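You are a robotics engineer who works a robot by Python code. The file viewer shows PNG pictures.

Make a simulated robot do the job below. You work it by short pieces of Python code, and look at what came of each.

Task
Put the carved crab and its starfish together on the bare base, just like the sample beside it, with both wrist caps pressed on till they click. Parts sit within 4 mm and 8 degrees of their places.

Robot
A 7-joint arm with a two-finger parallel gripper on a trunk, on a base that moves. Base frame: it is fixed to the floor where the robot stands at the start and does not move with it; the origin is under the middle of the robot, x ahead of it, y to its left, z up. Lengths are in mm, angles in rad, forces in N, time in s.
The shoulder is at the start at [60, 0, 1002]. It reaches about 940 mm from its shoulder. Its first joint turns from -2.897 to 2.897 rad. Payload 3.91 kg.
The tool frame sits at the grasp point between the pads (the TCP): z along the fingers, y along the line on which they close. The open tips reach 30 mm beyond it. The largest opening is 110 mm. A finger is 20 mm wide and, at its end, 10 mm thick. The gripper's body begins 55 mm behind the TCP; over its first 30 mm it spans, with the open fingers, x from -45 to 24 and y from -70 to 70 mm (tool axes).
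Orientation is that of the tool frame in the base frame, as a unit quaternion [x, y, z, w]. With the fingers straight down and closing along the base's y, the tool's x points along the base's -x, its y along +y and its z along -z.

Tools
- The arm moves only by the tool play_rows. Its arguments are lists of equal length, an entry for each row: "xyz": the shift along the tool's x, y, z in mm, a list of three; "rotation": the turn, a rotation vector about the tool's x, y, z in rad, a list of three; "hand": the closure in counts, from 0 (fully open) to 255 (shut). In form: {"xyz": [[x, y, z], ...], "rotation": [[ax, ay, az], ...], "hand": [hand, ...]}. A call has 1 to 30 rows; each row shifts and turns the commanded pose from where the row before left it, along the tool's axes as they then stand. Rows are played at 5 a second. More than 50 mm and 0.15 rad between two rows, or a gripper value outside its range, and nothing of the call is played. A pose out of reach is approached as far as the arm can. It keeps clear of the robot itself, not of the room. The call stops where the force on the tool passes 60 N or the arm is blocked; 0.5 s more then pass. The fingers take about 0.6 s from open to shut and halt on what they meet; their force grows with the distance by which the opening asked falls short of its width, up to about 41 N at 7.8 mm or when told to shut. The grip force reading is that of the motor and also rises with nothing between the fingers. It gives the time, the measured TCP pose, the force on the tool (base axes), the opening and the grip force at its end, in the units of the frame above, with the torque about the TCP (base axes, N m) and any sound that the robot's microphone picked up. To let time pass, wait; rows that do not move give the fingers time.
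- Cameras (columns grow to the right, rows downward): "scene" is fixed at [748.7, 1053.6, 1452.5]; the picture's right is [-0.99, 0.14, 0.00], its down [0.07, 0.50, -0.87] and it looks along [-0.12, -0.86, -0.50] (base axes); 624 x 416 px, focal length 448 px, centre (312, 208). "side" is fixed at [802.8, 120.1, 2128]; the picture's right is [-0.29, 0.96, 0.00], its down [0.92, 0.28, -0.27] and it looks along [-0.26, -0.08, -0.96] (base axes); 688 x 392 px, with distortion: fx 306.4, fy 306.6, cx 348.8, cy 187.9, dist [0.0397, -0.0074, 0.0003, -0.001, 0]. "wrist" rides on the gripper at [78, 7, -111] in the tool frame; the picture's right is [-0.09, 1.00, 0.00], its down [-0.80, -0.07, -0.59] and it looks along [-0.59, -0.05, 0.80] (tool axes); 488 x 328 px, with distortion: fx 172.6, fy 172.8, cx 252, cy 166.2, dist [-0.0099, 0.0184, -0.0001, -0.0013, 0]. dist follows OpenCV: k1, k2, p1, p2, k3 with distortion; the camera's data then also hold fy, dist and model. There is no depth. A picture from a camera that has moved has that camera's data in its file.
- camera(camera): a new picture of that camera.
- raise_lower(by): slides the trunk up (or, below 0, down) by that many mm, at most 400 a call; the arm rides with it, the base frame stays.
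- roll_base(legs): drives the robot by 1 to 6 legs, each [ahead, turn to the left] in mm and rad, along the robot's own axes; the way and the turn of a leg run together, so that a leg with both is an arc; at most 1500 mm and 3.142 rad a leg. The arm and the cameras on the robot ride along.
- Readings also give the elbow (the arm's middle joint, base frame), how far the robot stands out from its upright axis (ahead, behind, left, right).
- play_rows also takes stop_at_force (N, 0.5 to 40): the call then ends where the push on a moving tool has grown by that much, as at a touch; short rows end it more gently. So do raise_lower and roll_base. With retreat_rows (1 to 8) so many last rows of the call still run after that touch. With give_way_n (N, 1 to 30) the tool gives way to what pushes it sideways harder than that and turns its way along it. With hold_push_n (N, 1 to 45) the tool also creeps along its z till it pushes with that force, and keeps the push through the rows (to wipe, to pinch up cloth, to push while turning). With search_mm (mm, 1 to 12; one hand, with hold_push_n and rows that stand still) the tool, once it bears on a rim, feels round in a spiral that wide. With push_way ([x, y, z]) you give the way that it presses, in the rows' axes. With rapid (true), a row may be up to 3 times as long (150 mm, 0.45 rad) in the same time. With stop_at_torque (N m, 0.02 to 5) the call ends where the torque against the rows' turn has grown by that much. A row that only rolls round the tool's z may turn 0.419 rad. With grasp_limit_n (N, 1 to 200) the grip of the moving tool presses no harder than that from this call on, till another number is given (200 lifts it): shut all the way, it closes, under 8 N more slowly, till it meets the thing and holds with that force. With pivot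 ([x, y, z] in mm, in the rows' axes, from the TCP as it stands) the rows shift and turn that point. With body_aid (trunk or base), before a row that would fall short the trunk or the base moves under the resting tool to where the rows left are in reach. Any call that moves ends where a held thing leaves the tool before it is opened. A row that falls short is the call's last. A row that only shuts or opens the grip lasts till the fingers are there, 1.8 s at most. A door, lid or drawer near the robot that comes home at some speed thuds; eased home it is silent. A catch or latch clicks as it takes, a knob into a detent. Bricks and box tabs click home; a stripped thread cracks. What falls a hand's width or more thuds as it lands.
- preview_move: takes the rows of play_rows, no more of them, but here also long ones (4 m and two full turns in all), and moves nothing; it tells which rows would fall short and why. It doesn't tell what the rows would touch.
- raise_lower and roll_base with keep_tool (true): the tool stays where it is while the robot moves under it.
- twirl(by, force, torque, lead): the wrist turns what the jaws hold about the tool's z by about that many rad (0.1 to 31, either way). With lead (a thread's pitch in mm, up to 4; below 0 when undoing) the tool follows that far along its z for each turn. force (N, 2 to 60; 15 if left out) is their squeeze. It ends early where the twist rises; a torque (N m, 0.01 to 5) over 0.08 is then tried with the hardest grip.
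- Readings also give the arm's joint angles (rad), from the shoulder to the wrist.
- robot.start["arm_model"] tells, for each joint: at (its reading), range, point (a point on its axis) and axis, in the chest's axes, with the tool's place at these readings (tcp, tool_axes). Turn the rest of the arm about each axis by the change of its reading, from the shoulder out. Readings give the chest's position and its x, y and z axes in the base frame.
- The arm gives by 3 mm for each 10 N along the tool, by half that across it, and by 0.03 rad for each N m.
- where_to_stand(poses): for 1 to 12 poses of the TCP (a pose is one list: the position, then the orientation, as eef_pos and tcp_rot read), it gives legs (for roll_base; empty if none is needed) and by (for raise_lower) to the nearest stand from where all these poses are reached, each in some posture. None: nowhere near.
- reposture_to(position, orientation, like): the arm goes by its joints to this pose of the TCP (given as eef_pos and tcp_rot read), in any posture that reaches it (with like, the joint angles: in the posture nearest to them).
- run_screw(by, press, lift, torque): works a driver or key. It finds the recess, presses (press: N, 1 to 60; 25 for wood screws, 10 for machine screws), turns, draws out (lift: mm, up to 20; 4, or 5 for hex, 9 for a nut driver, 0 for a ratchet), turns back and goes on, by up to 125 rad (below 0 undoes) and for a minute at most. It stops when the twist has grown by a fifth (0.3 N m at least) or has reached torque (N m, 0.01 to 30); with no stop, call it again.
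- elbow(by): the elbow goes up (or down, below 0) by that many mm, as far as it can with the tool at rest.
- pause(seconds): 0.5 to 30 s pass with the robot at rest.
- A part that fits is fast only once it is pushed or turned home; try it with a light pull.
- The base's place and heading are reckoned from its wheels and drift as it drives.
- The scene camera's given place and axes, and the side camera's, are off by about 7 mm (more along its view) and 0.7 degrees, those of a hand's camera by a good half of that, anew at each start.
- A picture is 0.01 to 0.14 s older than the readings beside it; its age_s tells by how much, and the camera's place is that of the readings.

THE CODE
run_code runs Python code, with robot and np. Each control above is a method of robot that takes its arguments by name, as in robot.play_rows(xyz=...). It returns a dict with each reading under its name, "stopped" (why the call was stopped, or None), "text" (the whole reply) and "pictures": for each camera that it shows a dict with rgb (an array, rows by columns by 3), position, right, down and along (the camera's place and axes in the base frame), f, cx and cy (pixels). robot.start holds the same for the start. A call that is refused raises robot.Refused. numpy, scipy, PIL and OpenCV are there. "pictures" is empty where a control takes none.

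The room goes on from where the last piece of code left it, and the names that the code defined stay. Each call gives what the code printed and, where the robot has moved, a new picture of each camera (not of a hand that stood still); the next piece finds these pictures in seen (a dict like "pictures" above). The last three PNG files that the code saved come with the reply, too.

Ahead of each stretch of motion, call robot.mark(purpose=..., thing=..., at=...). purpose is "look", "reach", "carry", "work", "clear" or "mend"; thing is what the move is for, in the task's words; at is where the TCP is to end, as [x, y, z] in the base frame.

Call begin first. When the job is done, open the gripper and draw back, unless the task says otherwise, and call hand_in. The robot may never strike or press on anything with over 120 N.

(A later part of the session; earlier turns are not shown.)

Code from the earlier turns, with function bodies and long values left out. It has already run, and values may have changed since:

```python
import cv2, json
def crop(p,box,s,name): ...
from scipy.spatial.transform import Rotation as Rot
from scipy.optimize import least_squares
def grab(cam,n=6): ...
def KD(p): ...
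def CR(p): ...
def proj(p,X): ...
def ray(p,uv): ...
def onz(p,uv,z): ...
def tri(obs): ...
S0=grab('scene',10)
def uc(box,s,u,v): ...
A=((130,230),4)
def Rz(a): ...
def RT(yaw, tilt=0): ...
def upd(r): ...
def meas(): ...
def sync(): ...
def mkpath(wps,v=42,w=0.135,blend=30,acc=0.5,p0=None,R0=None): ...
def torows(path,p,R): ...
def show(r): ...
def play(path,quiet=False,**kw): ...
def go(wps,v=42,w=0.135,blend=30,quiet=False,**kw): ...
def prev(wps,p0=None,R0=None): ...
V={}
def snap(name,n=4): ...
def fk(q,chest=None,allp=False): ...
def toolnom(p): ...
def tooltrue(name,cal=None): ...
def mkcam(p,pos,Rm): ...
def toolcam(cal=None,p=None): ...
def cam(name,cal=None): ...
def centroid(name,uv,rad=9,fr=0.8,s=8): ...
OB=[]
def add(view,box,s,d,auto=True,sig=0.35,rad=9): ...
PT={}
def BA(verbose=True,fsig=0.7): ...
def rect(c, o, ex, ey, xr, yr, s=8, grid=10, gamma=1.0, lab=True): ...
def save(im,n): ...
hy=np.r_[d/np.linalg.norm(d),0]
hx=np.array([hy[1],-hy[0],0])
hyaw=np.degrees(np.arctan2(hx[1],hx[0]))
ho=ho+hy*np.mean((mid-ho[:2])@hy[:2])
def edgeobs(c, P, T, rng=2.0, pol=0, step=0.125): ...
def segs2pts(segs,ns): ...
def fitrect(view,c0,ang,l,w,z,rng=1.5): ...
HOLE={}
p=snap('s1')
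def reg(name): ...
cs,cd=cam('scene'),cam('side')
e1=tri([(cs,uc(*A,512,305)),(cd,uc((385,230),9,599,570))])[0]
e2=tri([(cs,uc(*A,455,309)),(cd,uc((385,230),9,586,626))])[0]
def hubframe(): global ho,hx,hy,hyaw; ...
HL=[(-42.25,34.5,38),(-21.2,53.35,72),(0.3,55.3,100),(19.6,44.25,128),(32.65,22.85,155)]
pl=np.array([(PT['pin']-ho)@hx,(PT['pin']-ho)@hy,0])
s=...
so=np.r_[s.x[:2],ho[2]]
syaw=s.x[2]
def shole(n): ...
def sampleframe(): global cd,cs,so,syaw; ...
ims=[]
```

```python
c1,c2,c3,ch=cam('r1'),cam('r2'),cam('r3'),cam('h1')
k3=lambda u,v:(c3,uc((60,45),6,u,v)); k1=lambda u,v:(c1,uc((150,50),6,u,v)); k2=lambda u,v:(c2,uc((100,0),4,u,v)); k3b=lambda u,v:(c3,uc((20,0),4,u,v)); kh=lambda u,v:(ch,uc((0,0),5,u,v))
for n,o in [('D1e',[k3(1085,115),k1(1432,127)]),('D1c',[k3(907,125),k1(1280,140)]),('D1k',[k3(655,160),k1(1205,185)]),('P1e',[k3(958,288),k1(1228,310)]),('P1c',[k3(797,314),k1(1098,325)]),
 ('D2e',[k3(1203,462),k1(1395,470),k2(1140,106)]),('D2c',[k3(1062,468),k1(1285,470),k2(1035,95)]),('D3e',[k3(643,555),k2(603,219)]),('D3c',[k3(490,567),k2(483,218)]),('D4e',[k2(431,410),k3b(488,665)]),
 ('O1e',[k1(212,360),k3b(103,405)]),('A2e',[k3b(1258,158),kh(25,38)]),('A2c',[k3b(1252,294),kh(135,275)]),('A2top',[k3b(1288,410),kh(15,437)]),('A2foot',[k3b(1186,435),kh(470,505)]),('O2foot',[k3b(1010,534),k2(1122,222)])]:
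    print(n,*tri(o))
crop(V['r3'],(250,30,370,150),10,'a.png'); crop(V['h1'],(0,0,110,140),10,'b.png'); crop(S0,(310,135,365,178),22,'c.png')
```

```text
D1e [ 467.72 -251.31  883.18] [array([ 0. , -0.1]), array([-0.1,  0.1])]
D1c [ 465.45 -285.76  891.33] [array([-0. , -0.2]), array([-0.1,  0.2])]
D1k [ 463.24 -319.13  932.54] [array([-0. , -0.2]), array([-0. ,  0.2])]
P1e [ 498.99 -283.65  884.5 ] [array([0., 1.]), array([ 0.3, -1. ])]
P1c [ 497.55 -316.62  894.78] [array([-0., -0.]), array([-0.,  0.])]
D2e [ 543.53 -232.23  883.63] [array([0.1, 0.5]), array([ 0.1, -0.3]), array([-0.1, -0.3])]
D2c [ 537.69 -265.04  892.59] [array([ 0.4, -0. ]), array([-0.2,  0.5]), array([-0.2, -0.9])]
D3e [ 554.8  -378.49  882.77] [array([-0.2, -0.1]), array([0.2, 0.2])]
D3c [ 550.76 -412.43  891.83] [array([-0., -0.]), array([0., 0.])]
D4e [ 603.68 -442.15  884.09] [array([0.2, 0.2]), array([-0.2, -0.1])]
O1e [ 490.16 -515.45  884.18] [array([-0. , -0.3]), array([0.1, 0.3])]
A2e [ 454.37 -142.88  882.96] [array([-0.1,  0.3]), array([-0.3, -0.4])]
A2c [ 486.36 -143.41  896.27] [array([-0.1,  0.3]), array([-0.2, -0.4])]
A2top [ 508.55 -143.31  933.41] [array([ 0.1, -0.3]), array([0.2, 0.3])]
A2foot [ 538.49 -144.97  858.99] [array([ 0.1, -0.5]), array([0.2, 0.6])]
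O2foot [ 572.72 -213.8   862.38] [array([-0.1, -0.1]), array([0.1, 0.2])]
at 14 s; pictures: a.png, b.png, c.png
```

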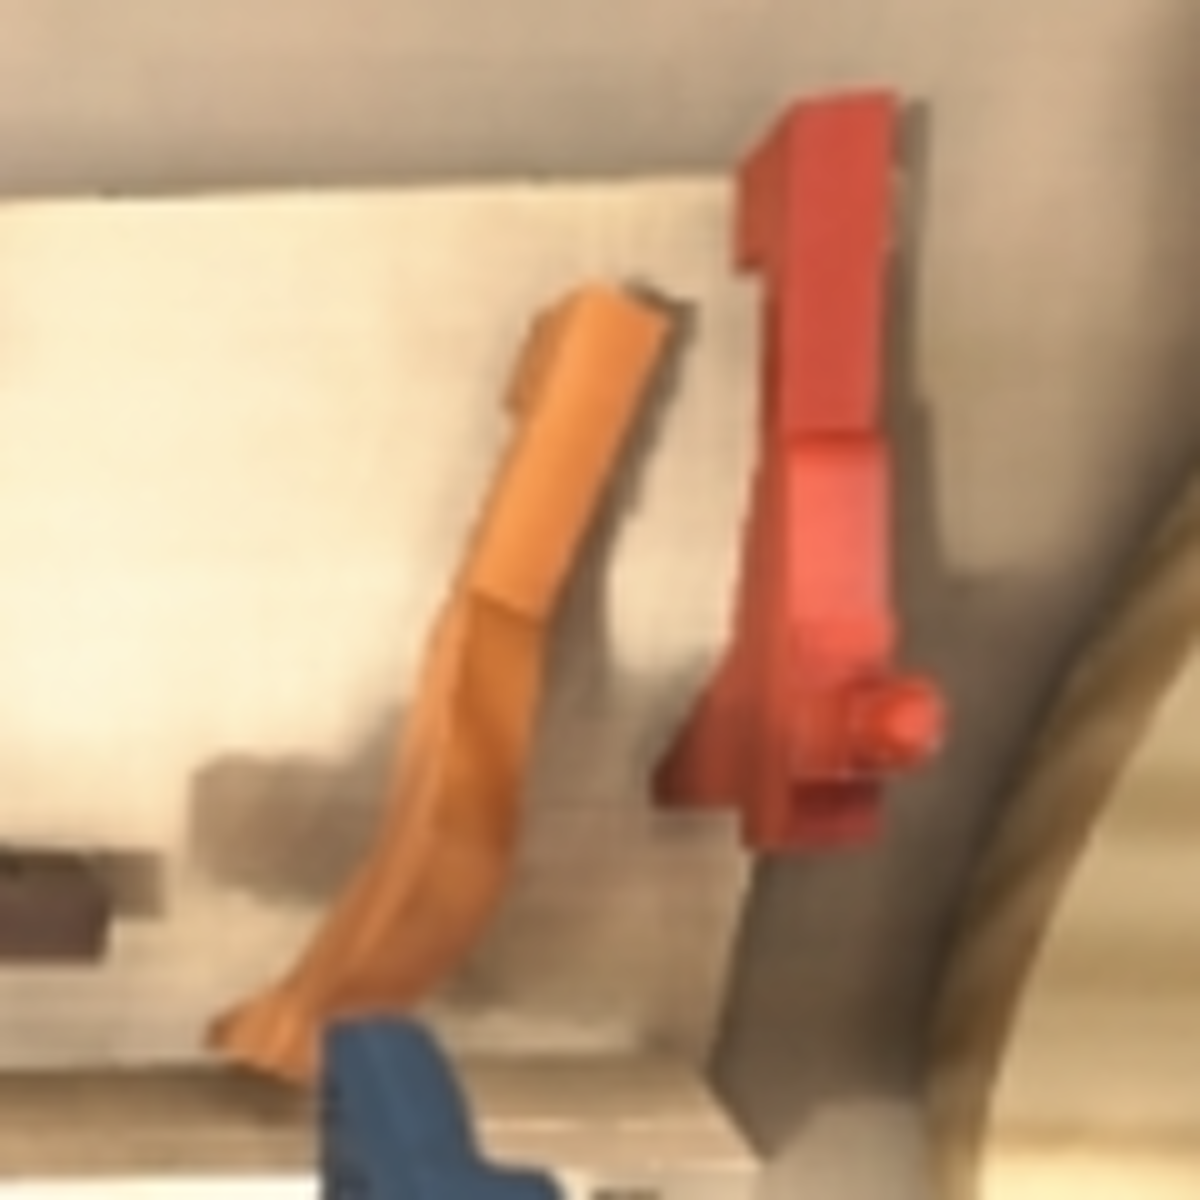

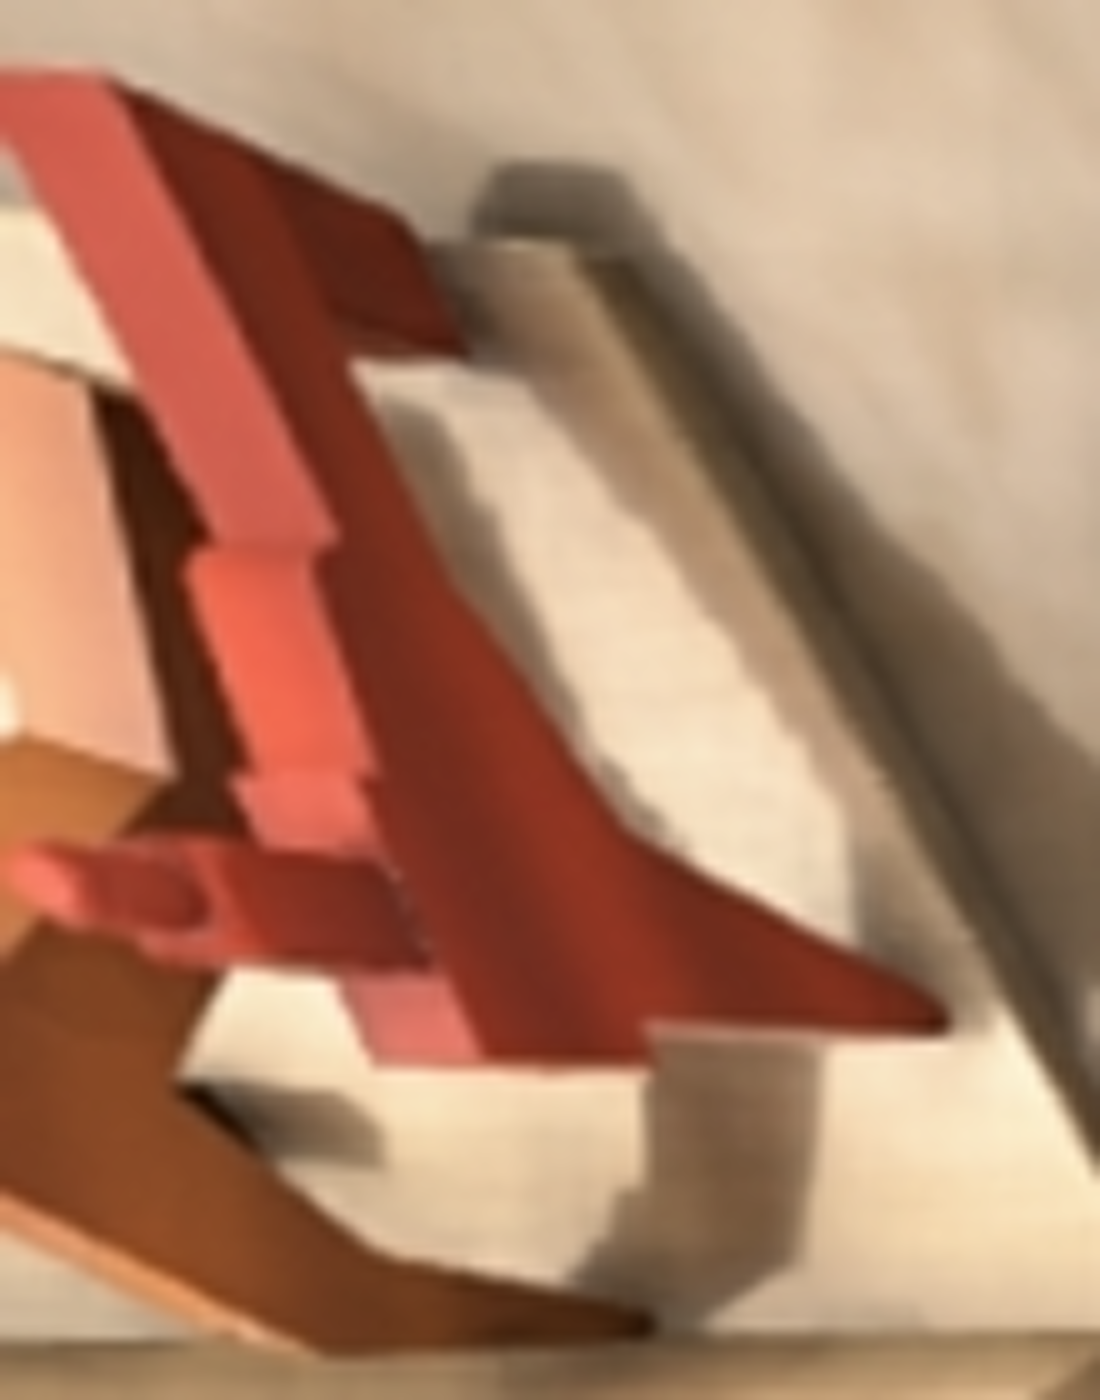

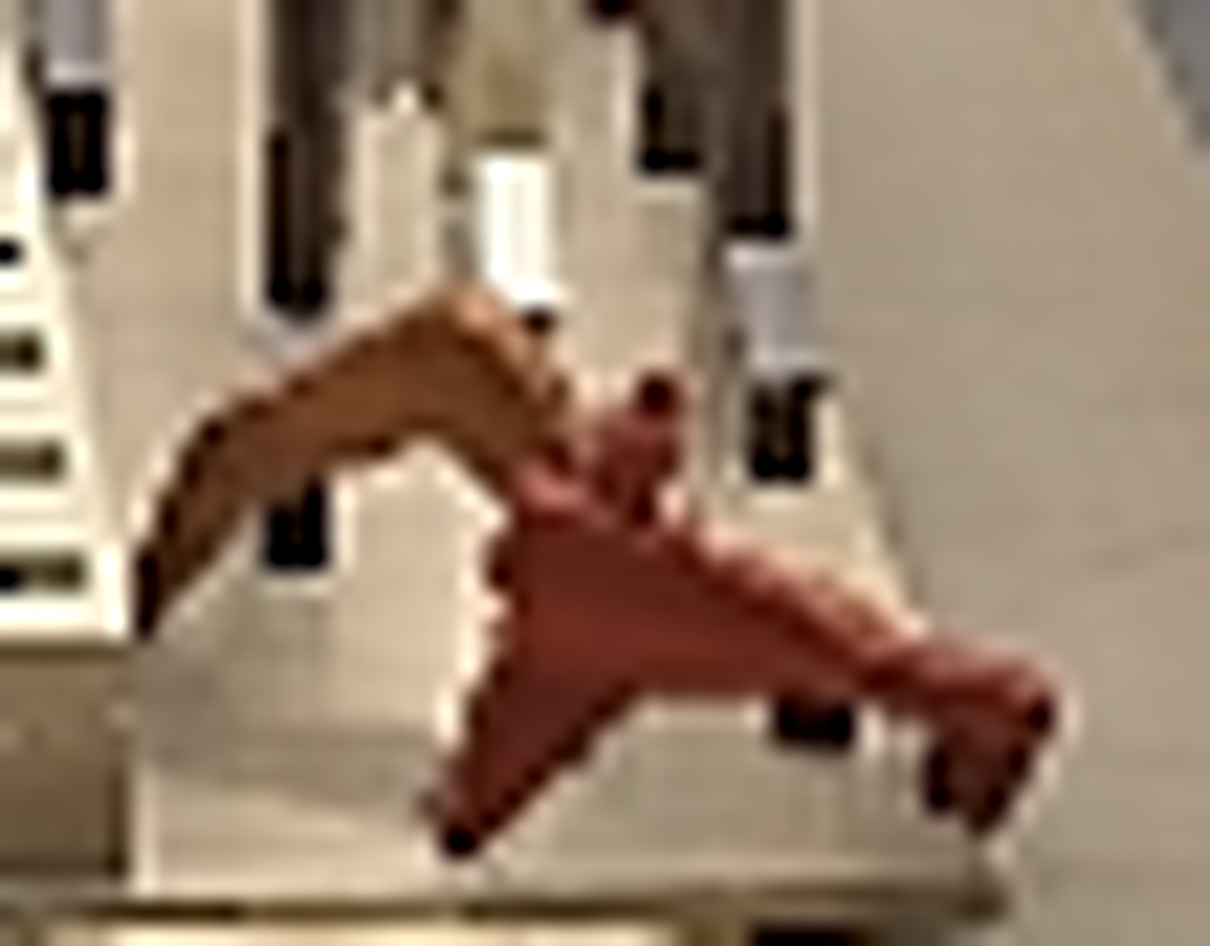

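```python
e=Rz(-1).apply([1,0,0]); f=Rz(-1).apply([0,1,0]); o=np.array([454.4,-142.9,883.0])
pit=np.radians(22.5); eu=e*np.cos(pit)+np.array([0,0,1])*np.sin(pit); ev=-e*np.sin(pit)+np.array([0,0,1])*np.cos(pit)
o2=o+eu*6-ev*8
a=rect('h1',o2+f*5.3,eu,ev,(-15,85),(-50,45),s=8,gamma=.6); b=rect('scene',o2+f*5.3,eu,ev,(-15,85),(-50,45),s=8,gamma=.6)
save(np.hstack([a,b]),'a.png')
ims=[]
for v,n in [('scene','L0'),('scene','R0')]:
    oo,a=shole(n); e=Rz(a).apply([1,0,0]); f=Rz(a).apply([0,1,0]); f=f*np.sign(f@(cam(v)['position']-oo))
    ims.append(rect(v,oo+f*5.3,e,[0,0,1],(-15,85),(-50,45),s=8,gamma=.6))
save(np.hstack(ims),'b.png')
print(fitrect('r2',[541,-248],10+90-10,30,11,888))
crop(V['r2'],(130,30,290,130),9,'c.png')
```

```text
(array([ 541.2 , -249.15,   77.56,   30.31,   10.83]), np.float64(0.12041928193118161))
at 14 s; pictures: a.png, b.png, c.png
```

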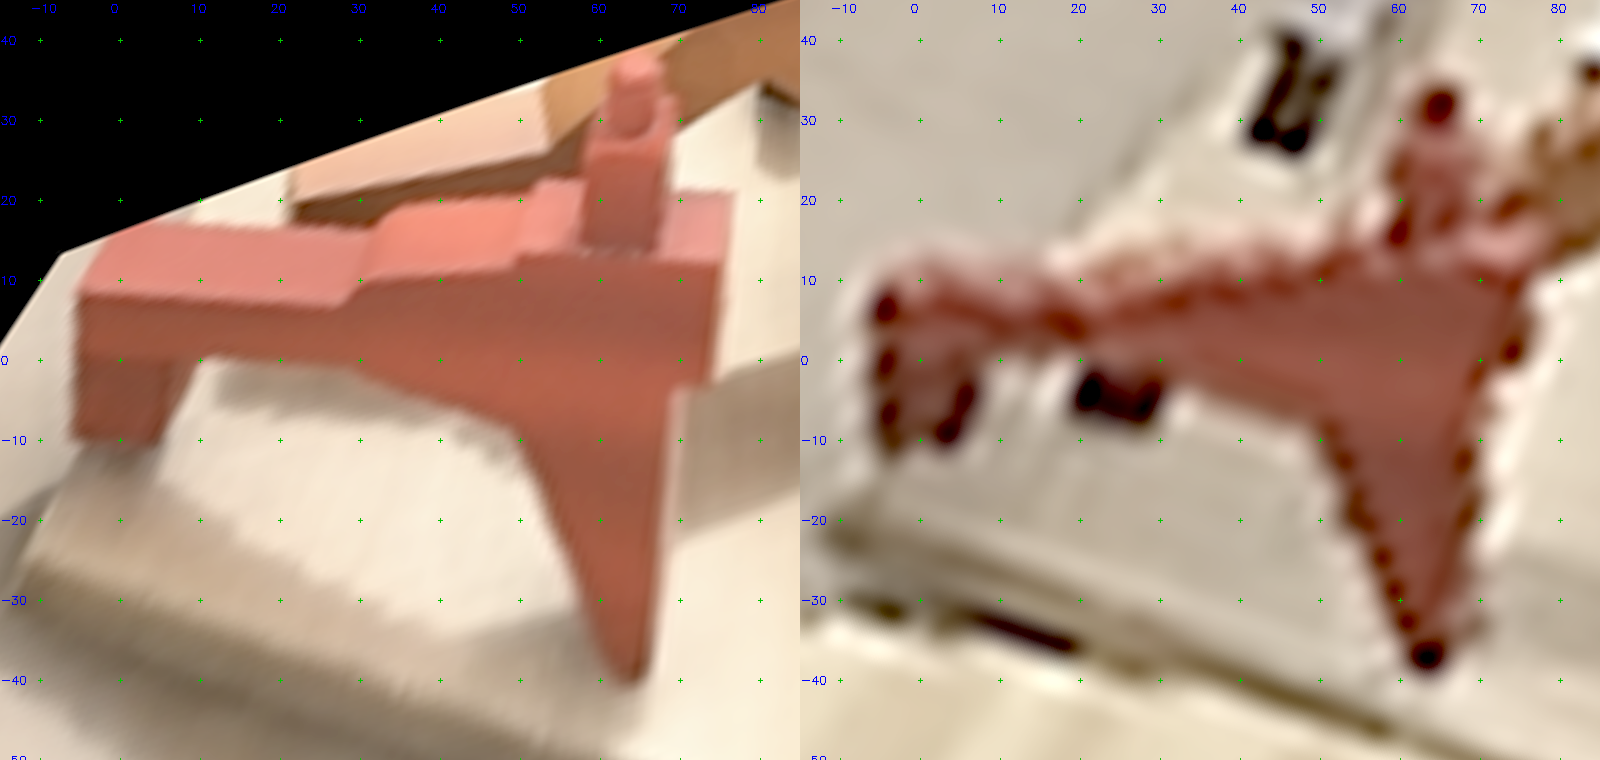

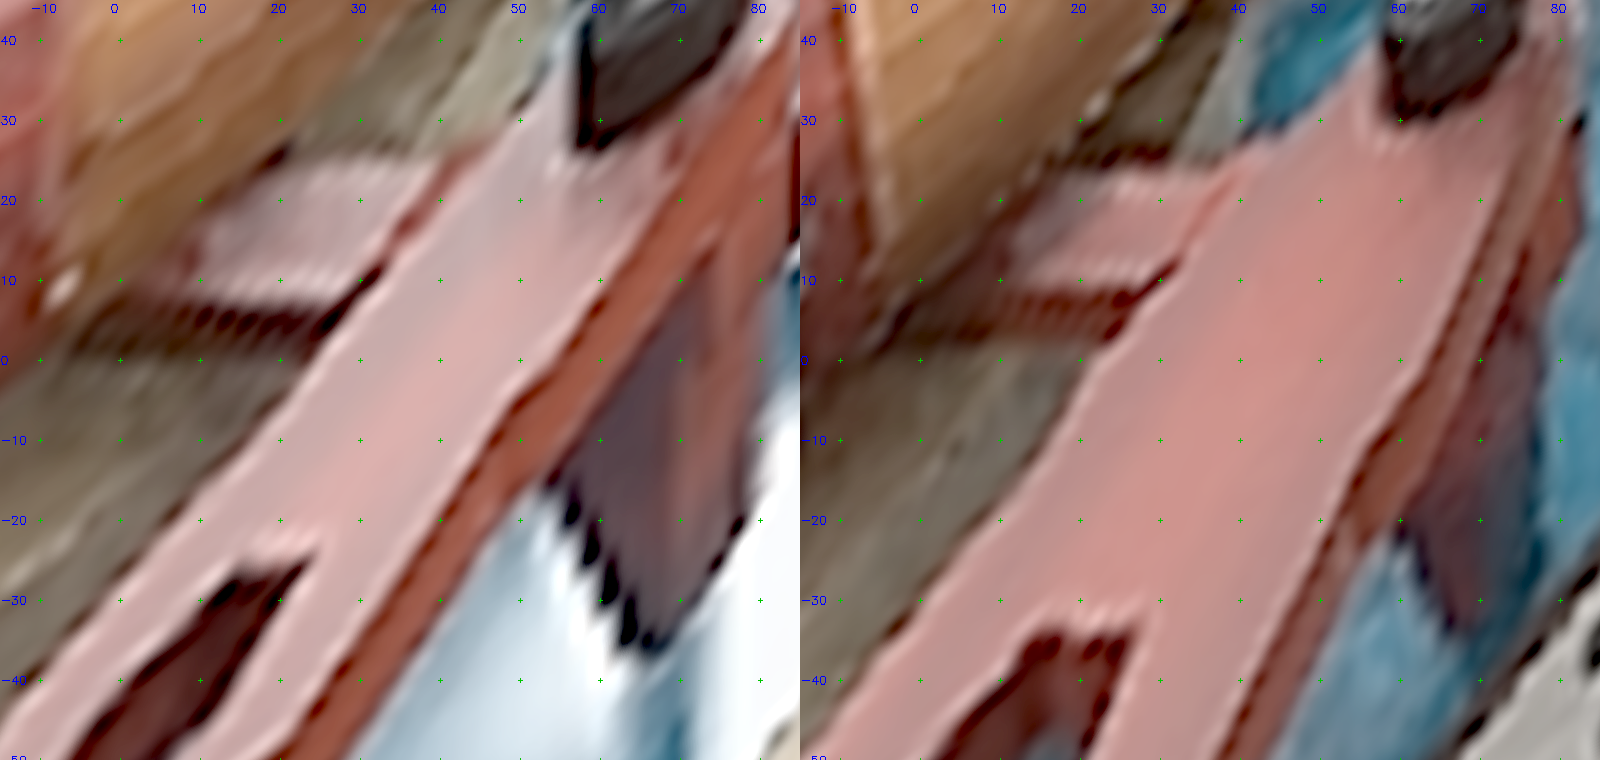

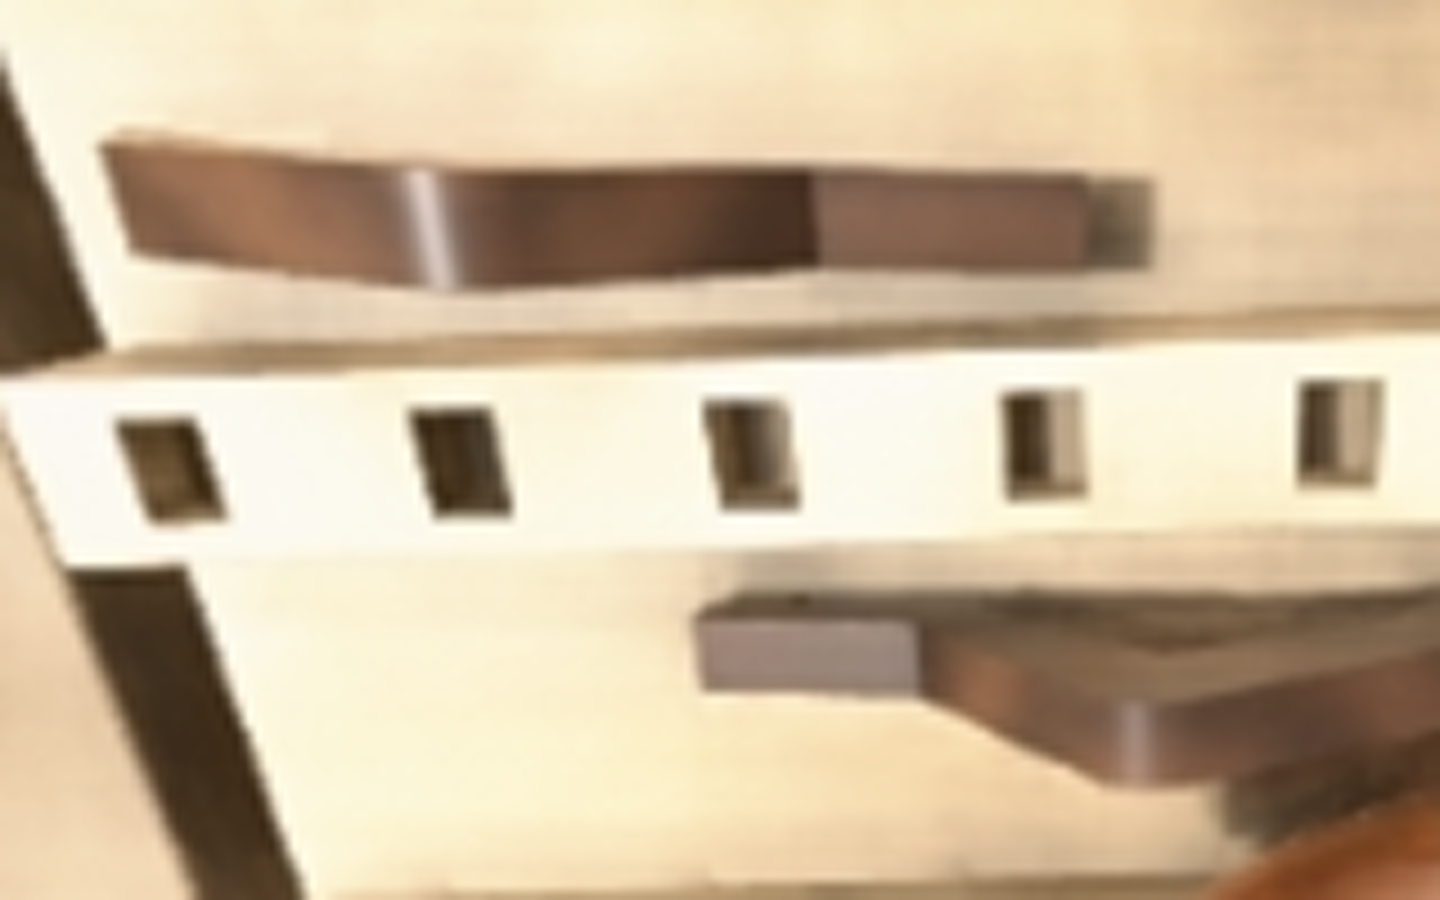

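```python
from matplotlib.path import Path as MPath
```

```text
Traceback (most recent call last):
  File "code18", line 2, in <module>
    from matplotlib.path import Path as MPath
ModuleNotFoundError: No module named 'matplotlib'
at 14 s; pictures: none, as the robot has not moved
```

```python
def inpoly(P,poly):
    x=P[...,0][...,None];y=P[...,1][...,None]; a=poly; b=np.roll(poly,-1,0)
    c=((a[:,1]>y)!=(b[:,1]>y))&(x<(b[:,0]-a[:,0])*(y-a[:,1])/(b[:,1]-a[:,1]+1e-12)+a[:,0])
    return c.sum(-1)%2==1
# leg frame: x=u outward, y across, z=v up. shape = list of prisms (poly in x-z, half width)
SH={'D':np.array([(-5.5,0),(-5.5,8),(29,8),(63,41.5),(70,42.5),(107,12),(117.5,-36),(114.5,-37),(96,4),(68,22),(36,1),(29,0)],float),
    'O':np.array([(-5.5,0),(-5.5,8),(29,8),(59,33),(66,33.5),(95,5),(100.5,-36),(97.5,-37),(84,-2),(62,15),(35,1),(29,0)],float),
    'P':np.array([(-5.5,0),(-5.5,8),(29,8),(50,24),(57,24),(79,-2),(79,-36),(76,-37),(67,-8),(52,6),(34,-1),(29,0)],float),
    'A':np.array([(-5.5,0),(-5.5,8),(28,8),(30,10.5),(50,12.5),(50.2,14),(75,14),(74.5,-1.5),(69.5,-2),(66.5,-38),(62.5,-38.5),(50,-7),(30,0)],float)}
TH={'t':5.5,'pw':4.6,'pl':11.5,'p0':-5.5,'p1':5.5}
def prisms(ty,sh=None,th=None):
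    sh=SH if sh is None else sh; th=TH if th is None else th
    pr=[(sh[ty],th['t']),(np.array([(th['p0'],-th['pl']),(th['p0'],0.01),(th['p1'],0.01),(th['p1'],-th['pl'])]),th['pw'])]
    if ty=='A': pr.append((np.array([(58.5,13.9),(58.5,28),(68.5,28),(68.5,13.9)]),4.8))
    return pr
def legT(x):  # x,y,z,yaw,pitch(foot raised),roll
    return np.array(x[:3]),Rz(x[3])*Rot.from_euler('y',-x[4],degrees=True)*Rot.from_euler('x',x[5] if len(x)>5 else 0,degrees=True)
def edges(pr):
    E=[]
    for k,(poly,h) in enumerate(pr):
        n=len(poly); Lp=np.c_[poly[:,0],np.full(n,h),poly[:,1]]; Rp=Lp*[1,-1,1]
        E+= [np.stack([Lp,np.roll(Lp,-1,0)],1),np.stack([Rp,np.roll(Rp,-1,0)],1),np.stack([Lp,Rp],1)]
    return np.concatenate(E)
def einfo(pr):
    # normals of the two faces of each edge
    N=[]
    for poly,h in pr:
        d=np.roll(poly,-1,0)-poly; sg=np.sign((poly[:,0]*np.roll(poly[:,1],-1)-poly[:,1]*np.roll(poly[:,0],-1)).sum())
        nn=sg*np.c_[d[:,1],0*d[:,0],-d[:,0]]; nn/=np.linalg.norm(nn,axis=1)[:,None]; y=np.tile([0,1.,0],(len(poly),1))
        N+=[np.stack([nn,y],1),np.stack([nn,-y],1),np.stack([nn,np.roll(nn,1,0)],1)]
    return np.concatenate(N)
def inside(pr,Q,m=0.0):
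    r=np.zeros(Q.shape[:-1],bool)
    for poly,h in pr:
        k=np.abs(Q[...,1])<h-m
        if k.any(): r[k]|=inpoly(Q[k][:,[0,2]],poly)
    return r
def gmask(c,op):
    tc=toolcam(); m=np.zeros((328,488),np.uint8)
    cv2.fillPoly(m,[np.array([(118,222),(133,191),(380,176),(397,200),(397,215),(470,300),(470,328),(65,328),(65,300)])],1)
    for sg in(-1,1):
        for z0,z1,t in((0,31,11),(-60,3,20)):
            q=proj(tc,[(x,sg*(op/2+y),z) for x in(-10.5,10.5) for y in(0,t) for z in(z0,z1)])
            cv2.fillConvexPoly(m,cv2.convexHull(q.round().astype(np.int32)),1)
    return cv2.dilate(m,np.ones((3,3),np.uint8))
def samples(c,pr,t,R,mask=None,others=(),sp=3.0):
    E=edges(pr); N=einfo(pr); cl=R.inv().apply(c['position']-t)
    ei=[];fr=[]
    for i,(a,b) in enumerate(E):
        L=np.linalg.norm(b-a); v=cl-(a+b)/2; v/=np.linalg.norm(v); d=N[i]@v
        if max(d)<=0.0: continue
        sil=min(d)<0
        if not sil and (N[i,0]@N[i,1]>0.86 or min(d)<0.12): continue
        n=int(L/sp)
        if n<1 and L>1.5: n=1
        for f in (np.linspace(1.5/L,1-1.5/L,n) if n>1 else [.5]*n): ei.append(i);fr.append(f)
    ei=np.array(ei);fr=np.array(fr); P=E[ei,0]+fr[:,None]*(E[ei,1]-E[ei,0])
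    v=cl-P; v/=np.linalg.norm(v,axis=1)[:,None]; ts=np.r_[0.7,np.arange(1.5,70,1.5)]
    Q=P[:,None]+v[:,None]*ts[None,:,None]; ok=~inside(pr,Q,0.05).any(1)
    Pw=R.apply(P)+t
    if len(others):
        Qw=Pw[:,None]+R.apply(v)[:,None]*np.arange(1.5,150,2.5)[None,:,None]
        for fn in others: ok&=~fn(Qw).any(1)
    uv=proj(c,Pw); h,w=c['rgb'].shape[:2]; ok&=(uv[:,0]>3)&(uv[:,0]<w-4)&(uv[:,1]>3)&(uv[:,1]<h-4)&((Pw-c['position'])@c['along']>20)
    if mask is not None: ok&=mask[np.clip(uv[:,1].round().astype(int),0,h-1),np.clip(uv[:,0].round().astype(int),0,w-1)]==0
    return ei[ok],fr[ok]
def spts(pr,t,R,ei,fr):
    E=edges(pr); D=E[ei,1]-E[ei,0]
    return R.apply(E[ei,0]+fr[:,None]*D)+t,R.apply(D/np.linalg.norm(D,axis=1)[:,None])
def fromend(e,yaw,pit):
    _,R=legT([0,0,0,yaw,pit]); return np.r_[np.array(e)-R.apply([-5.5,0,8]),yaw,pit]
def ya(e,c): return np.degrees(np.arctan2(c[1]-e[1],c[0]-e[0]))
def est(c,uve,uvc,zc): e=onz(c,uve,883.6); return e,ya(e,onz(c,uvc,zc))
LEG={'D1':fromend([467.7,-251.3,883.4],-93.8,13),'D2':fromend([543.5,-232.2,883.4],-101,13),'D3':fromend([554.8,-378.5,883.4],-96.8,13),
 'D4':fromend(*est(c2,k2(431,410)[1],k2(528,413)[1],892),13),'P1':fromend([499,-283.6,883.4],-92.5,18),
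 'P2':fromend(*est(c2,k2(1308,357)[1],k2(1228,372)[1],894),18),'O1':fromend(*est(c1,k1(212,360)[1],k1(350,360)[1],892.5),15),
 'O2':fromend(*est(c3,k3b(1170,245)[1],k3b(1120,362)[1],892.5),15),'A1':fromend(*est(c1,k1(107,182)[1],k1(243,190)[1],896),21.5),'A2':fromend([454.4,-142.9,883.2],-1,21.5)}
def vmask(v): return gmask(None,V[v]['open']) if 'open' in V[v] else None
def overlay(v,items,box,s,name=None,gamma=1):
    c=cam(v) if isinstance(v,str) else v; x0,y0,x1,y1=box
    im=cv2.resize(np.ascontiguousarray(c['rgb'][y0:y1,x0:x1]),None,fx=s,fy=s,interpolation=cv2.INTER_CUBIC)
    if gamma!=1: im=(255*(im/255.)**gamma).astype(np.uint8)
    for it in items:
        if isinstance(it,tuple):
            pr,t,R=it; ei,fr=samples(c,pr,t,R,vmask(v) if isinstance(v,str) else None,sp=1.5)
            if len(ei)==0: continue
            P=spts(pr,t,R,ei,fr)[0]
        else: P=it
        for u in (proj(c,P)-[x0,y0]+.5)*s-.5:
            if abs(u).max()<5000: cv2.circle(im,(int(round(u[0])),int(round(u[1]))),1,(0,255,0),-1)
    if name: save(im,name)
    return im
def items(): return [(prisms(k[0]),*legT(x)) for k,x in LEG.items()]
for k,x in LEG.items(): print(k,x)
overlay('r1',items(),(150,50,488,190),4.5,'a.png');overlay('r2',items(),(120,0,488,130),4,'b.png');overlay('r3',items(),(10,30,360,190),4.3,'c.png');
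```

```text
D1 [ 467.23 -258.44  876.84  -93.8    13.  ]
D2 [ 542.13 -239.23  876.84 -101.     13.  ]
D3 [ 553.95 -385.61  876.84  -96.8    13.  ]
D4 [ 603.92 -435.3   877.04   87.14   13.  ]
P1 [ 498.66 -291.3   877.49  -92.5    18.  ]
P2 [ 613.99 -163.12  877.69  -92.41   18.  ]
O1 [ 490.74 -508.41  877.3    89.61   15.  ]
O2 [ 479.36 -168.5   877.3   -26.42   15.  ]
A1 [ 452.73 -517.69  878.17   86.09   21.5 ]
A2 [ 462.45 -143.04  877.77   -1.     21.5 ]
at 14 s; pictures: a.png, b.png, c.png
```

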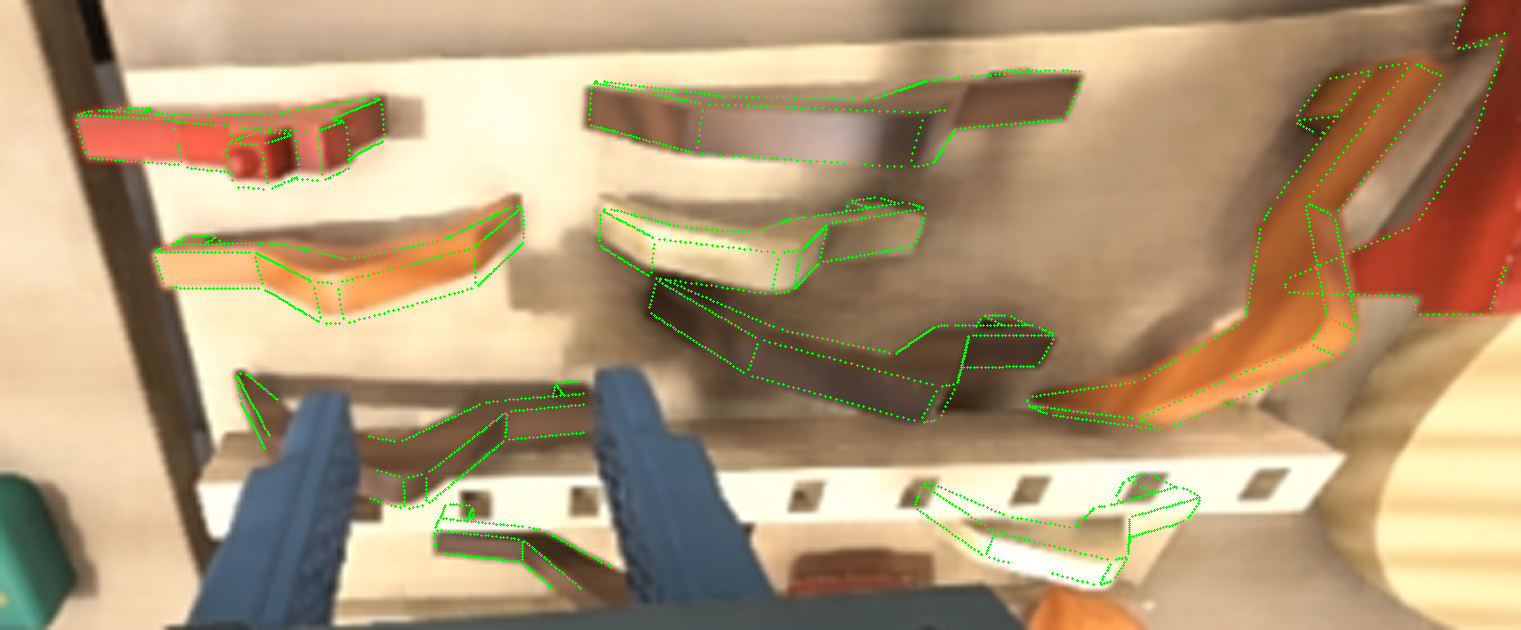

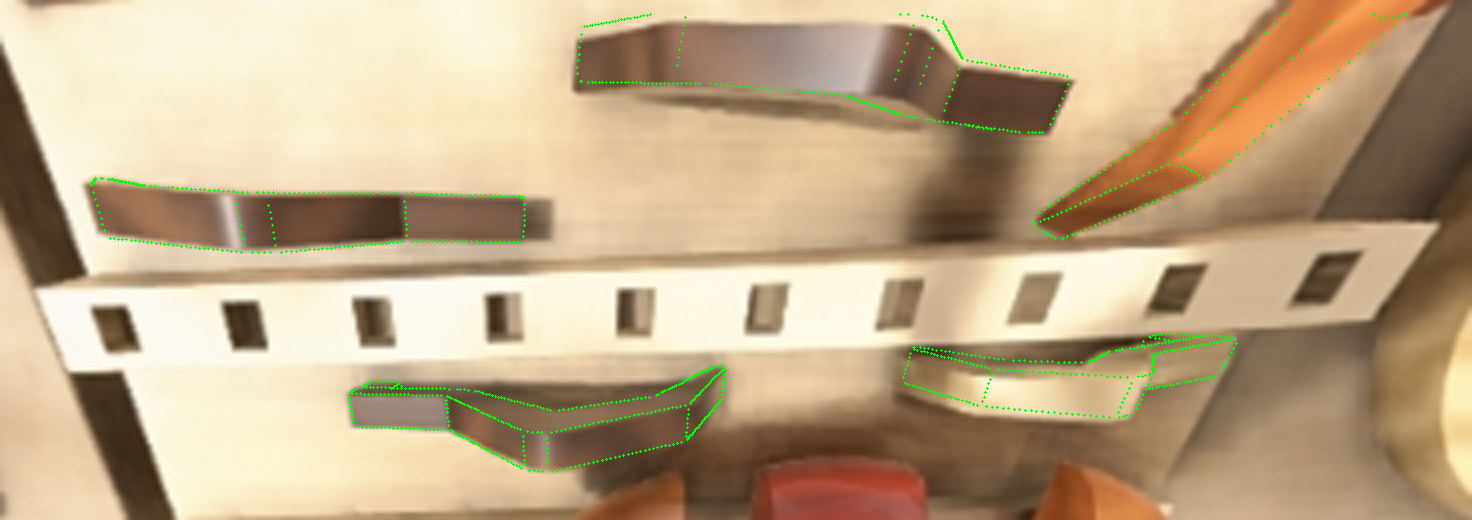

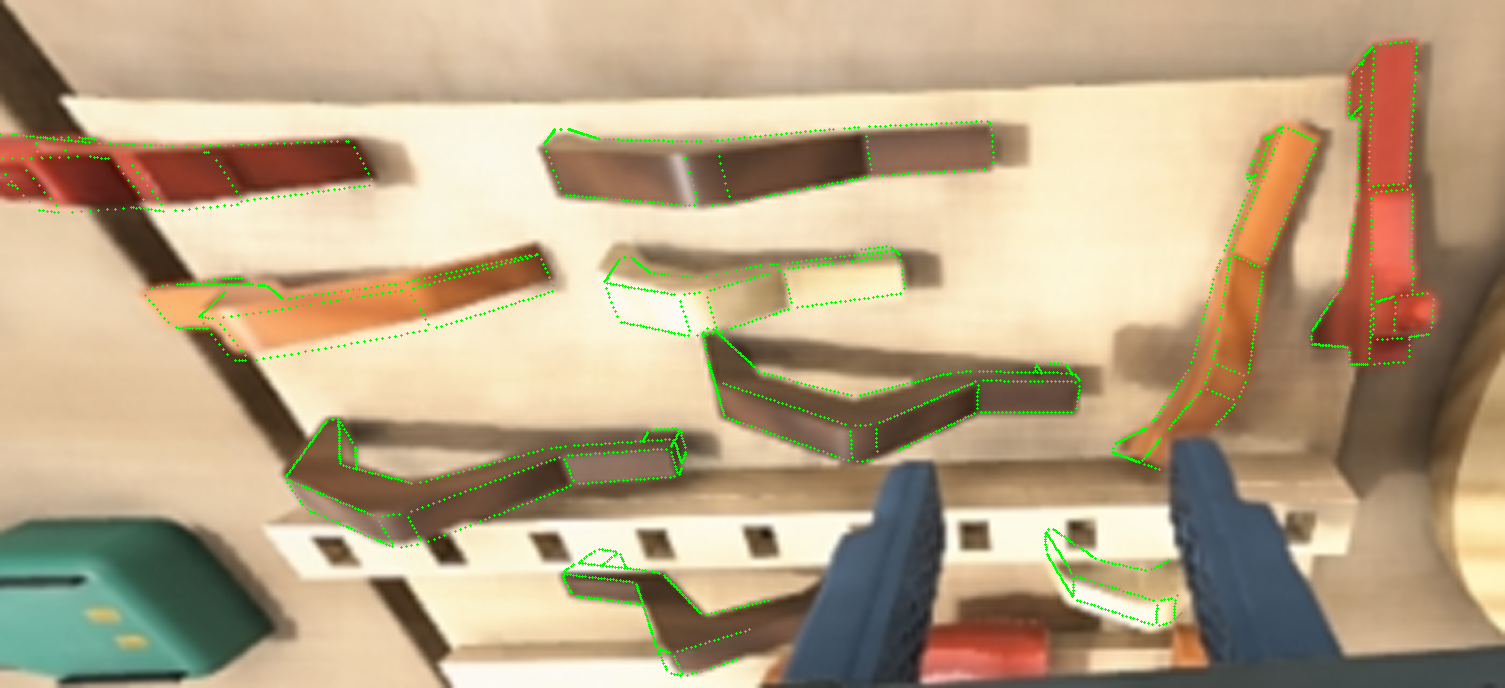

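```python
bo=(PT['b0']+PT['b9'])/2; byaw=ya(PT['b9'],PT['b0'])-90
def occ_bar(Q):
    q=(Q-bo)@Rz(byaw).as_matrix(); return (abs(q[...,0])<12)&(abs(q[...,1])<191)&(q[...,2]<0.5)
def occ_shell(Q):
    q=(Q-so)@Rz(syaw).as_matrix(); return (((q[...,0]+2)/53)**2+(q[...,1]/84)**2+((q[...,2]-12)/42)**2<1)|((((q[...,0]+8)/63)**2+(q[...,1]/72)**2<1)&(q[...,2]<0))
def occ_leg(ty,x):
    t,R=legT(x); M=R.as_matrix(); pr=prisms(ty)
    return lambda Q: inside(pr,(Q-t)@M,-1.0)
SLEG={}
for n,ty in [('L1','O'),('R1','O'),('L2','D'),('R2','D'),('L3','D'),('R3','D'),('L4','P'),('R4','P')]:
    o,a=shole(n); SLEG[ty+'s'+n]=np.r_[o,a,0]
SN={k:v.copy() for k,v in SLEG.items()}
SH0={k:v.copy() for k,v in SH.items()}; TH0=dict(TH)
VW={'D1':['r1','r3'],'D2':['r1','r2','r3'],'D3':['r1','r2','r3'],'D4':['r1','r2','r3'],'P1':['r1','r3'],'P2':['r2','r3','r1'],'O1':['r1','r3'],'O2':['r1','r2','r3','h1'],'A1':['r1','r3'],'A2':['r3','h1','scene','r1']}
for k in SLEG: VW[k]=['scene','s1']
def collect(ALL,rng,keys=None):
    D=[]
    for k in (keys or ALL):
        x=ALL[k]
        oth=[occ_leg(j[0],y) for j,y in ALL.items() if j!=k and np.linalg.norm(y[:2]-x[:2])<170]+([occ_shell] if 's' in k else [occ_bar])
        for v in VW[k]:
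            c=cam(v); pr=prisms(k[0]); t,R=legT(x); ei,fr=samples(c,pr,t,R,vmask(v),oth)
            if len(ei)<3: continue
            uv,n,g=edgeobs(c,*spts(pr,t,R,ei,fr),rng=rng); w=np.clip((g-8)/35,0,1)
            D.append((k,c,ei,fr,uv,n,w))
    return D
def fitall(rng,shape=True):
    ALL={**LEG,**SLEG}; keys=list(ALL); D=collect(ALL,rng)
    tk=['t','pw','pl','p1']
    x0=np.concatenate([ALL[k] for k in keys]+[SH[t][2:].ravel() for t in 'DOPA']+[[TH[k] for k in tk]])
    def un(x):
        P={k:x[5*i:5*i+5] for i,k in enumerate(keys)}; j=5*len(keys); sh={}
        for t in 'DOPA':
            m=SH[t][2:].size; sh[t]=np.vstack([SH[t][:2],x[j:j+m].reshape(-1,2)]); sh[t][2,1]=8; j+=m
        return P,sh,{**TH,**dict(zip(tk,x[j:]))}
    def res(x):
        P,sh,th=un(x); out=[]
        for k,c,ei,fr,uv,n,w in D: out.append(((proj(c,spts(prisms(k[0],sh,th),*legT(P[k]),ei,fr)[0])-uv)*n).sum(1)*w/0.35)
        for t in 'DOPA': out.append(((sh[t]-SH0[t])/(1.5 if shape else .05)).ravel())
        out.append([(th[k]-TH0[k])/(.7 if shape else .02) for k in tk])
        for k in SLEG: out.append((P[k]-SN[k])/np.array([.7,.7,.5,1.5,.6]))
        for k in LEG: out.append((P[k]-ALL[k])/np.array([2,2,1,3,2]))
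        return np.concatenate(out)
    s=least_squares(res,x0,loss='soft_l1',f_scale=1,max_nfev=8)
    P,sh,th=un(s.x); SH.update(sh);TH.update(th)
    for k in LEG: LEG[k]=P[k]
    for k in SLEG: SLEG[k]=P[k]
    print('med',np.median(abs(s.fun))*.35)
import time; t0=time.time()
LEG['O1'][3]-=1.8; LEG['D2'][3]+=1.2; LEG['P1'][3]-=1.5; LEG['A1'][3]-=1.5
fitall(2.5,False); print(time.time()-t0)
```

```text
med 0.3168047500959801
12.473438024520874
at 14 s; pictures: none, as the robot has not moved
```

```python
fitall(1.5);fitall(1.2)
print(TH)
for t in SH: print(t,SH[t].round(1).tolist())
for k,x in {**LEG,**SLEG}.items():
    t,R=legT(x); foot=(R.apply(np.c_[SH[k[0]][:,0],0*SH[k[0]][:,0],SH[k[0]][:,1]])+t)[:,2].min(); peg=(R.apply([TH['p0'],0,-TH['pl']])+t)[2]
    print(k,x if k in LEG else x-SN[k],'foot %.1f peg %.1f'%(foot,peg))
overlay('r1',items(),(150,50,488,190),4.5,'a.png');overlay('r2',items(),(120,0,488,130),4,'b.png');overlay('r3',items(),(10,30,360,190),4.3,'c.png');
```

```text
med 0.16967743125169266
med 0.12651340828754862
{'t': np.float64(5.476708799337133), 'pw': np.float64(4.7076245041895755), 'pl': np.float64(11.244580864268128), 'p0': -5.5, 'p1': np.float64(5.518847193701652)}
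D [[-5.5, 0.0], [-5.5, 8.0], [29.1, 8.0], [63.1, 39.6], [69.9, 42.6], [108.8, 10.4], [118.8, -36.5], [114.9, -37.2], [96.2, 2.0], [68.4, 21.3], [36.1, -0.0], [28.8, 0.3]]
O [[-5.5, 0.0], [-5.5, 8.0], [29.2, 8.0], [59.0, 32.5], [65.5, 33.5], [94.8, 3.4], [100.8, -35.9], [97.7, -39.2], [82.7, -3.9], [61.9, 13.3], [34.9, -1.0], [29.2, 0.2]]
P [[-5.5, 0.0], [-5.5, 8.0], [29.0, 8.0], [50.2, 25.4], [57.7, 26.3], [80.0, -2.7], [79.7, -36.7], [75.5, -38.3], [67.2, -9.9], [52.1, 6.5], [34.4, -1.9], [28.8, -0.5]]
A [[-5.5, 0.0], [-5.5, 8.0], [28.8, 8.0], [30.9, 10.5], [50.2, 12.6], [50.3, 14.7], [75.9, 13.4], [74.8, -2.1], [69.9, -1.8], [67.5, -38.1], [63.7, -40.9], [49.7, -8.1], [28.0, -0.2]]
D1 [ 467.63 -258.85  876.82  -93.55   12.05] foot 864.4 peg 864.7
D2 [ 542.83 -239.08  877.04 -100.19   12.22] foot 865.0 peg 864.9
D3 [ 553.79 -386.02  877.56  -96.73   11.8 ] foot 864.6 peg 865.4
D4 [ 603.64 -435.62  877.62   86.55   12.23] foot 865.6 peg 865.5
P1 [ 499.94 -291.74  878.15  -96.14   18.18] foot 865.3 peg 865.7
P2 [ 611.34 -164.73  878.45  -88.91   17.15] foot 864.1 peg 866.1
O1 [ 489.67 -507.23  877.66   88.95   13.89] foot 863.1 peg 865.4
O2 [ 477.97 -168.15  877.56  -24.9    14.16] foot 863.5 peg 865.3
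A1 [ 452.23 -517.59  877.67   86.69   21.58] foot 863.1 peg 865.2
A2 [ 462.17 -143.24  877.38   -0.53   22.  ] foot 863.3 peg 864.9
OsL1 [ 0.93  0.8   1.17 -0.31  0.17] foot 881.1 peg 908.7
OsR1 [-0.21 -0.9   0.47 -1.09 -0.1 ] foot 879.9 peg 908.1
DsL2 [ 0.88  2.09  1.38  0.1  -0.13] foot 882.7 peg 909.0
DsR2 [-0.47  0.58  1.61  0.06  0.51] foot 884.2 peg 909.1
DsL3 [ 0.6   1.84  0.83 -0.17 -0.09] foot 882.2 peg 908.4
DsR3 [-0.78  1.3   0.67 -0.24  0.77] foot 883.8 peg 908.2
PsL4 [0.12 1.   1.55 0.84 0.23] foot 882.3 peg 909.1
PsR4 [-0.84  0.86  2.43 -1.35  1.29] foot 884.6 peg 909.9
at 14 s; pictures: a.png, b.png, c.png
```

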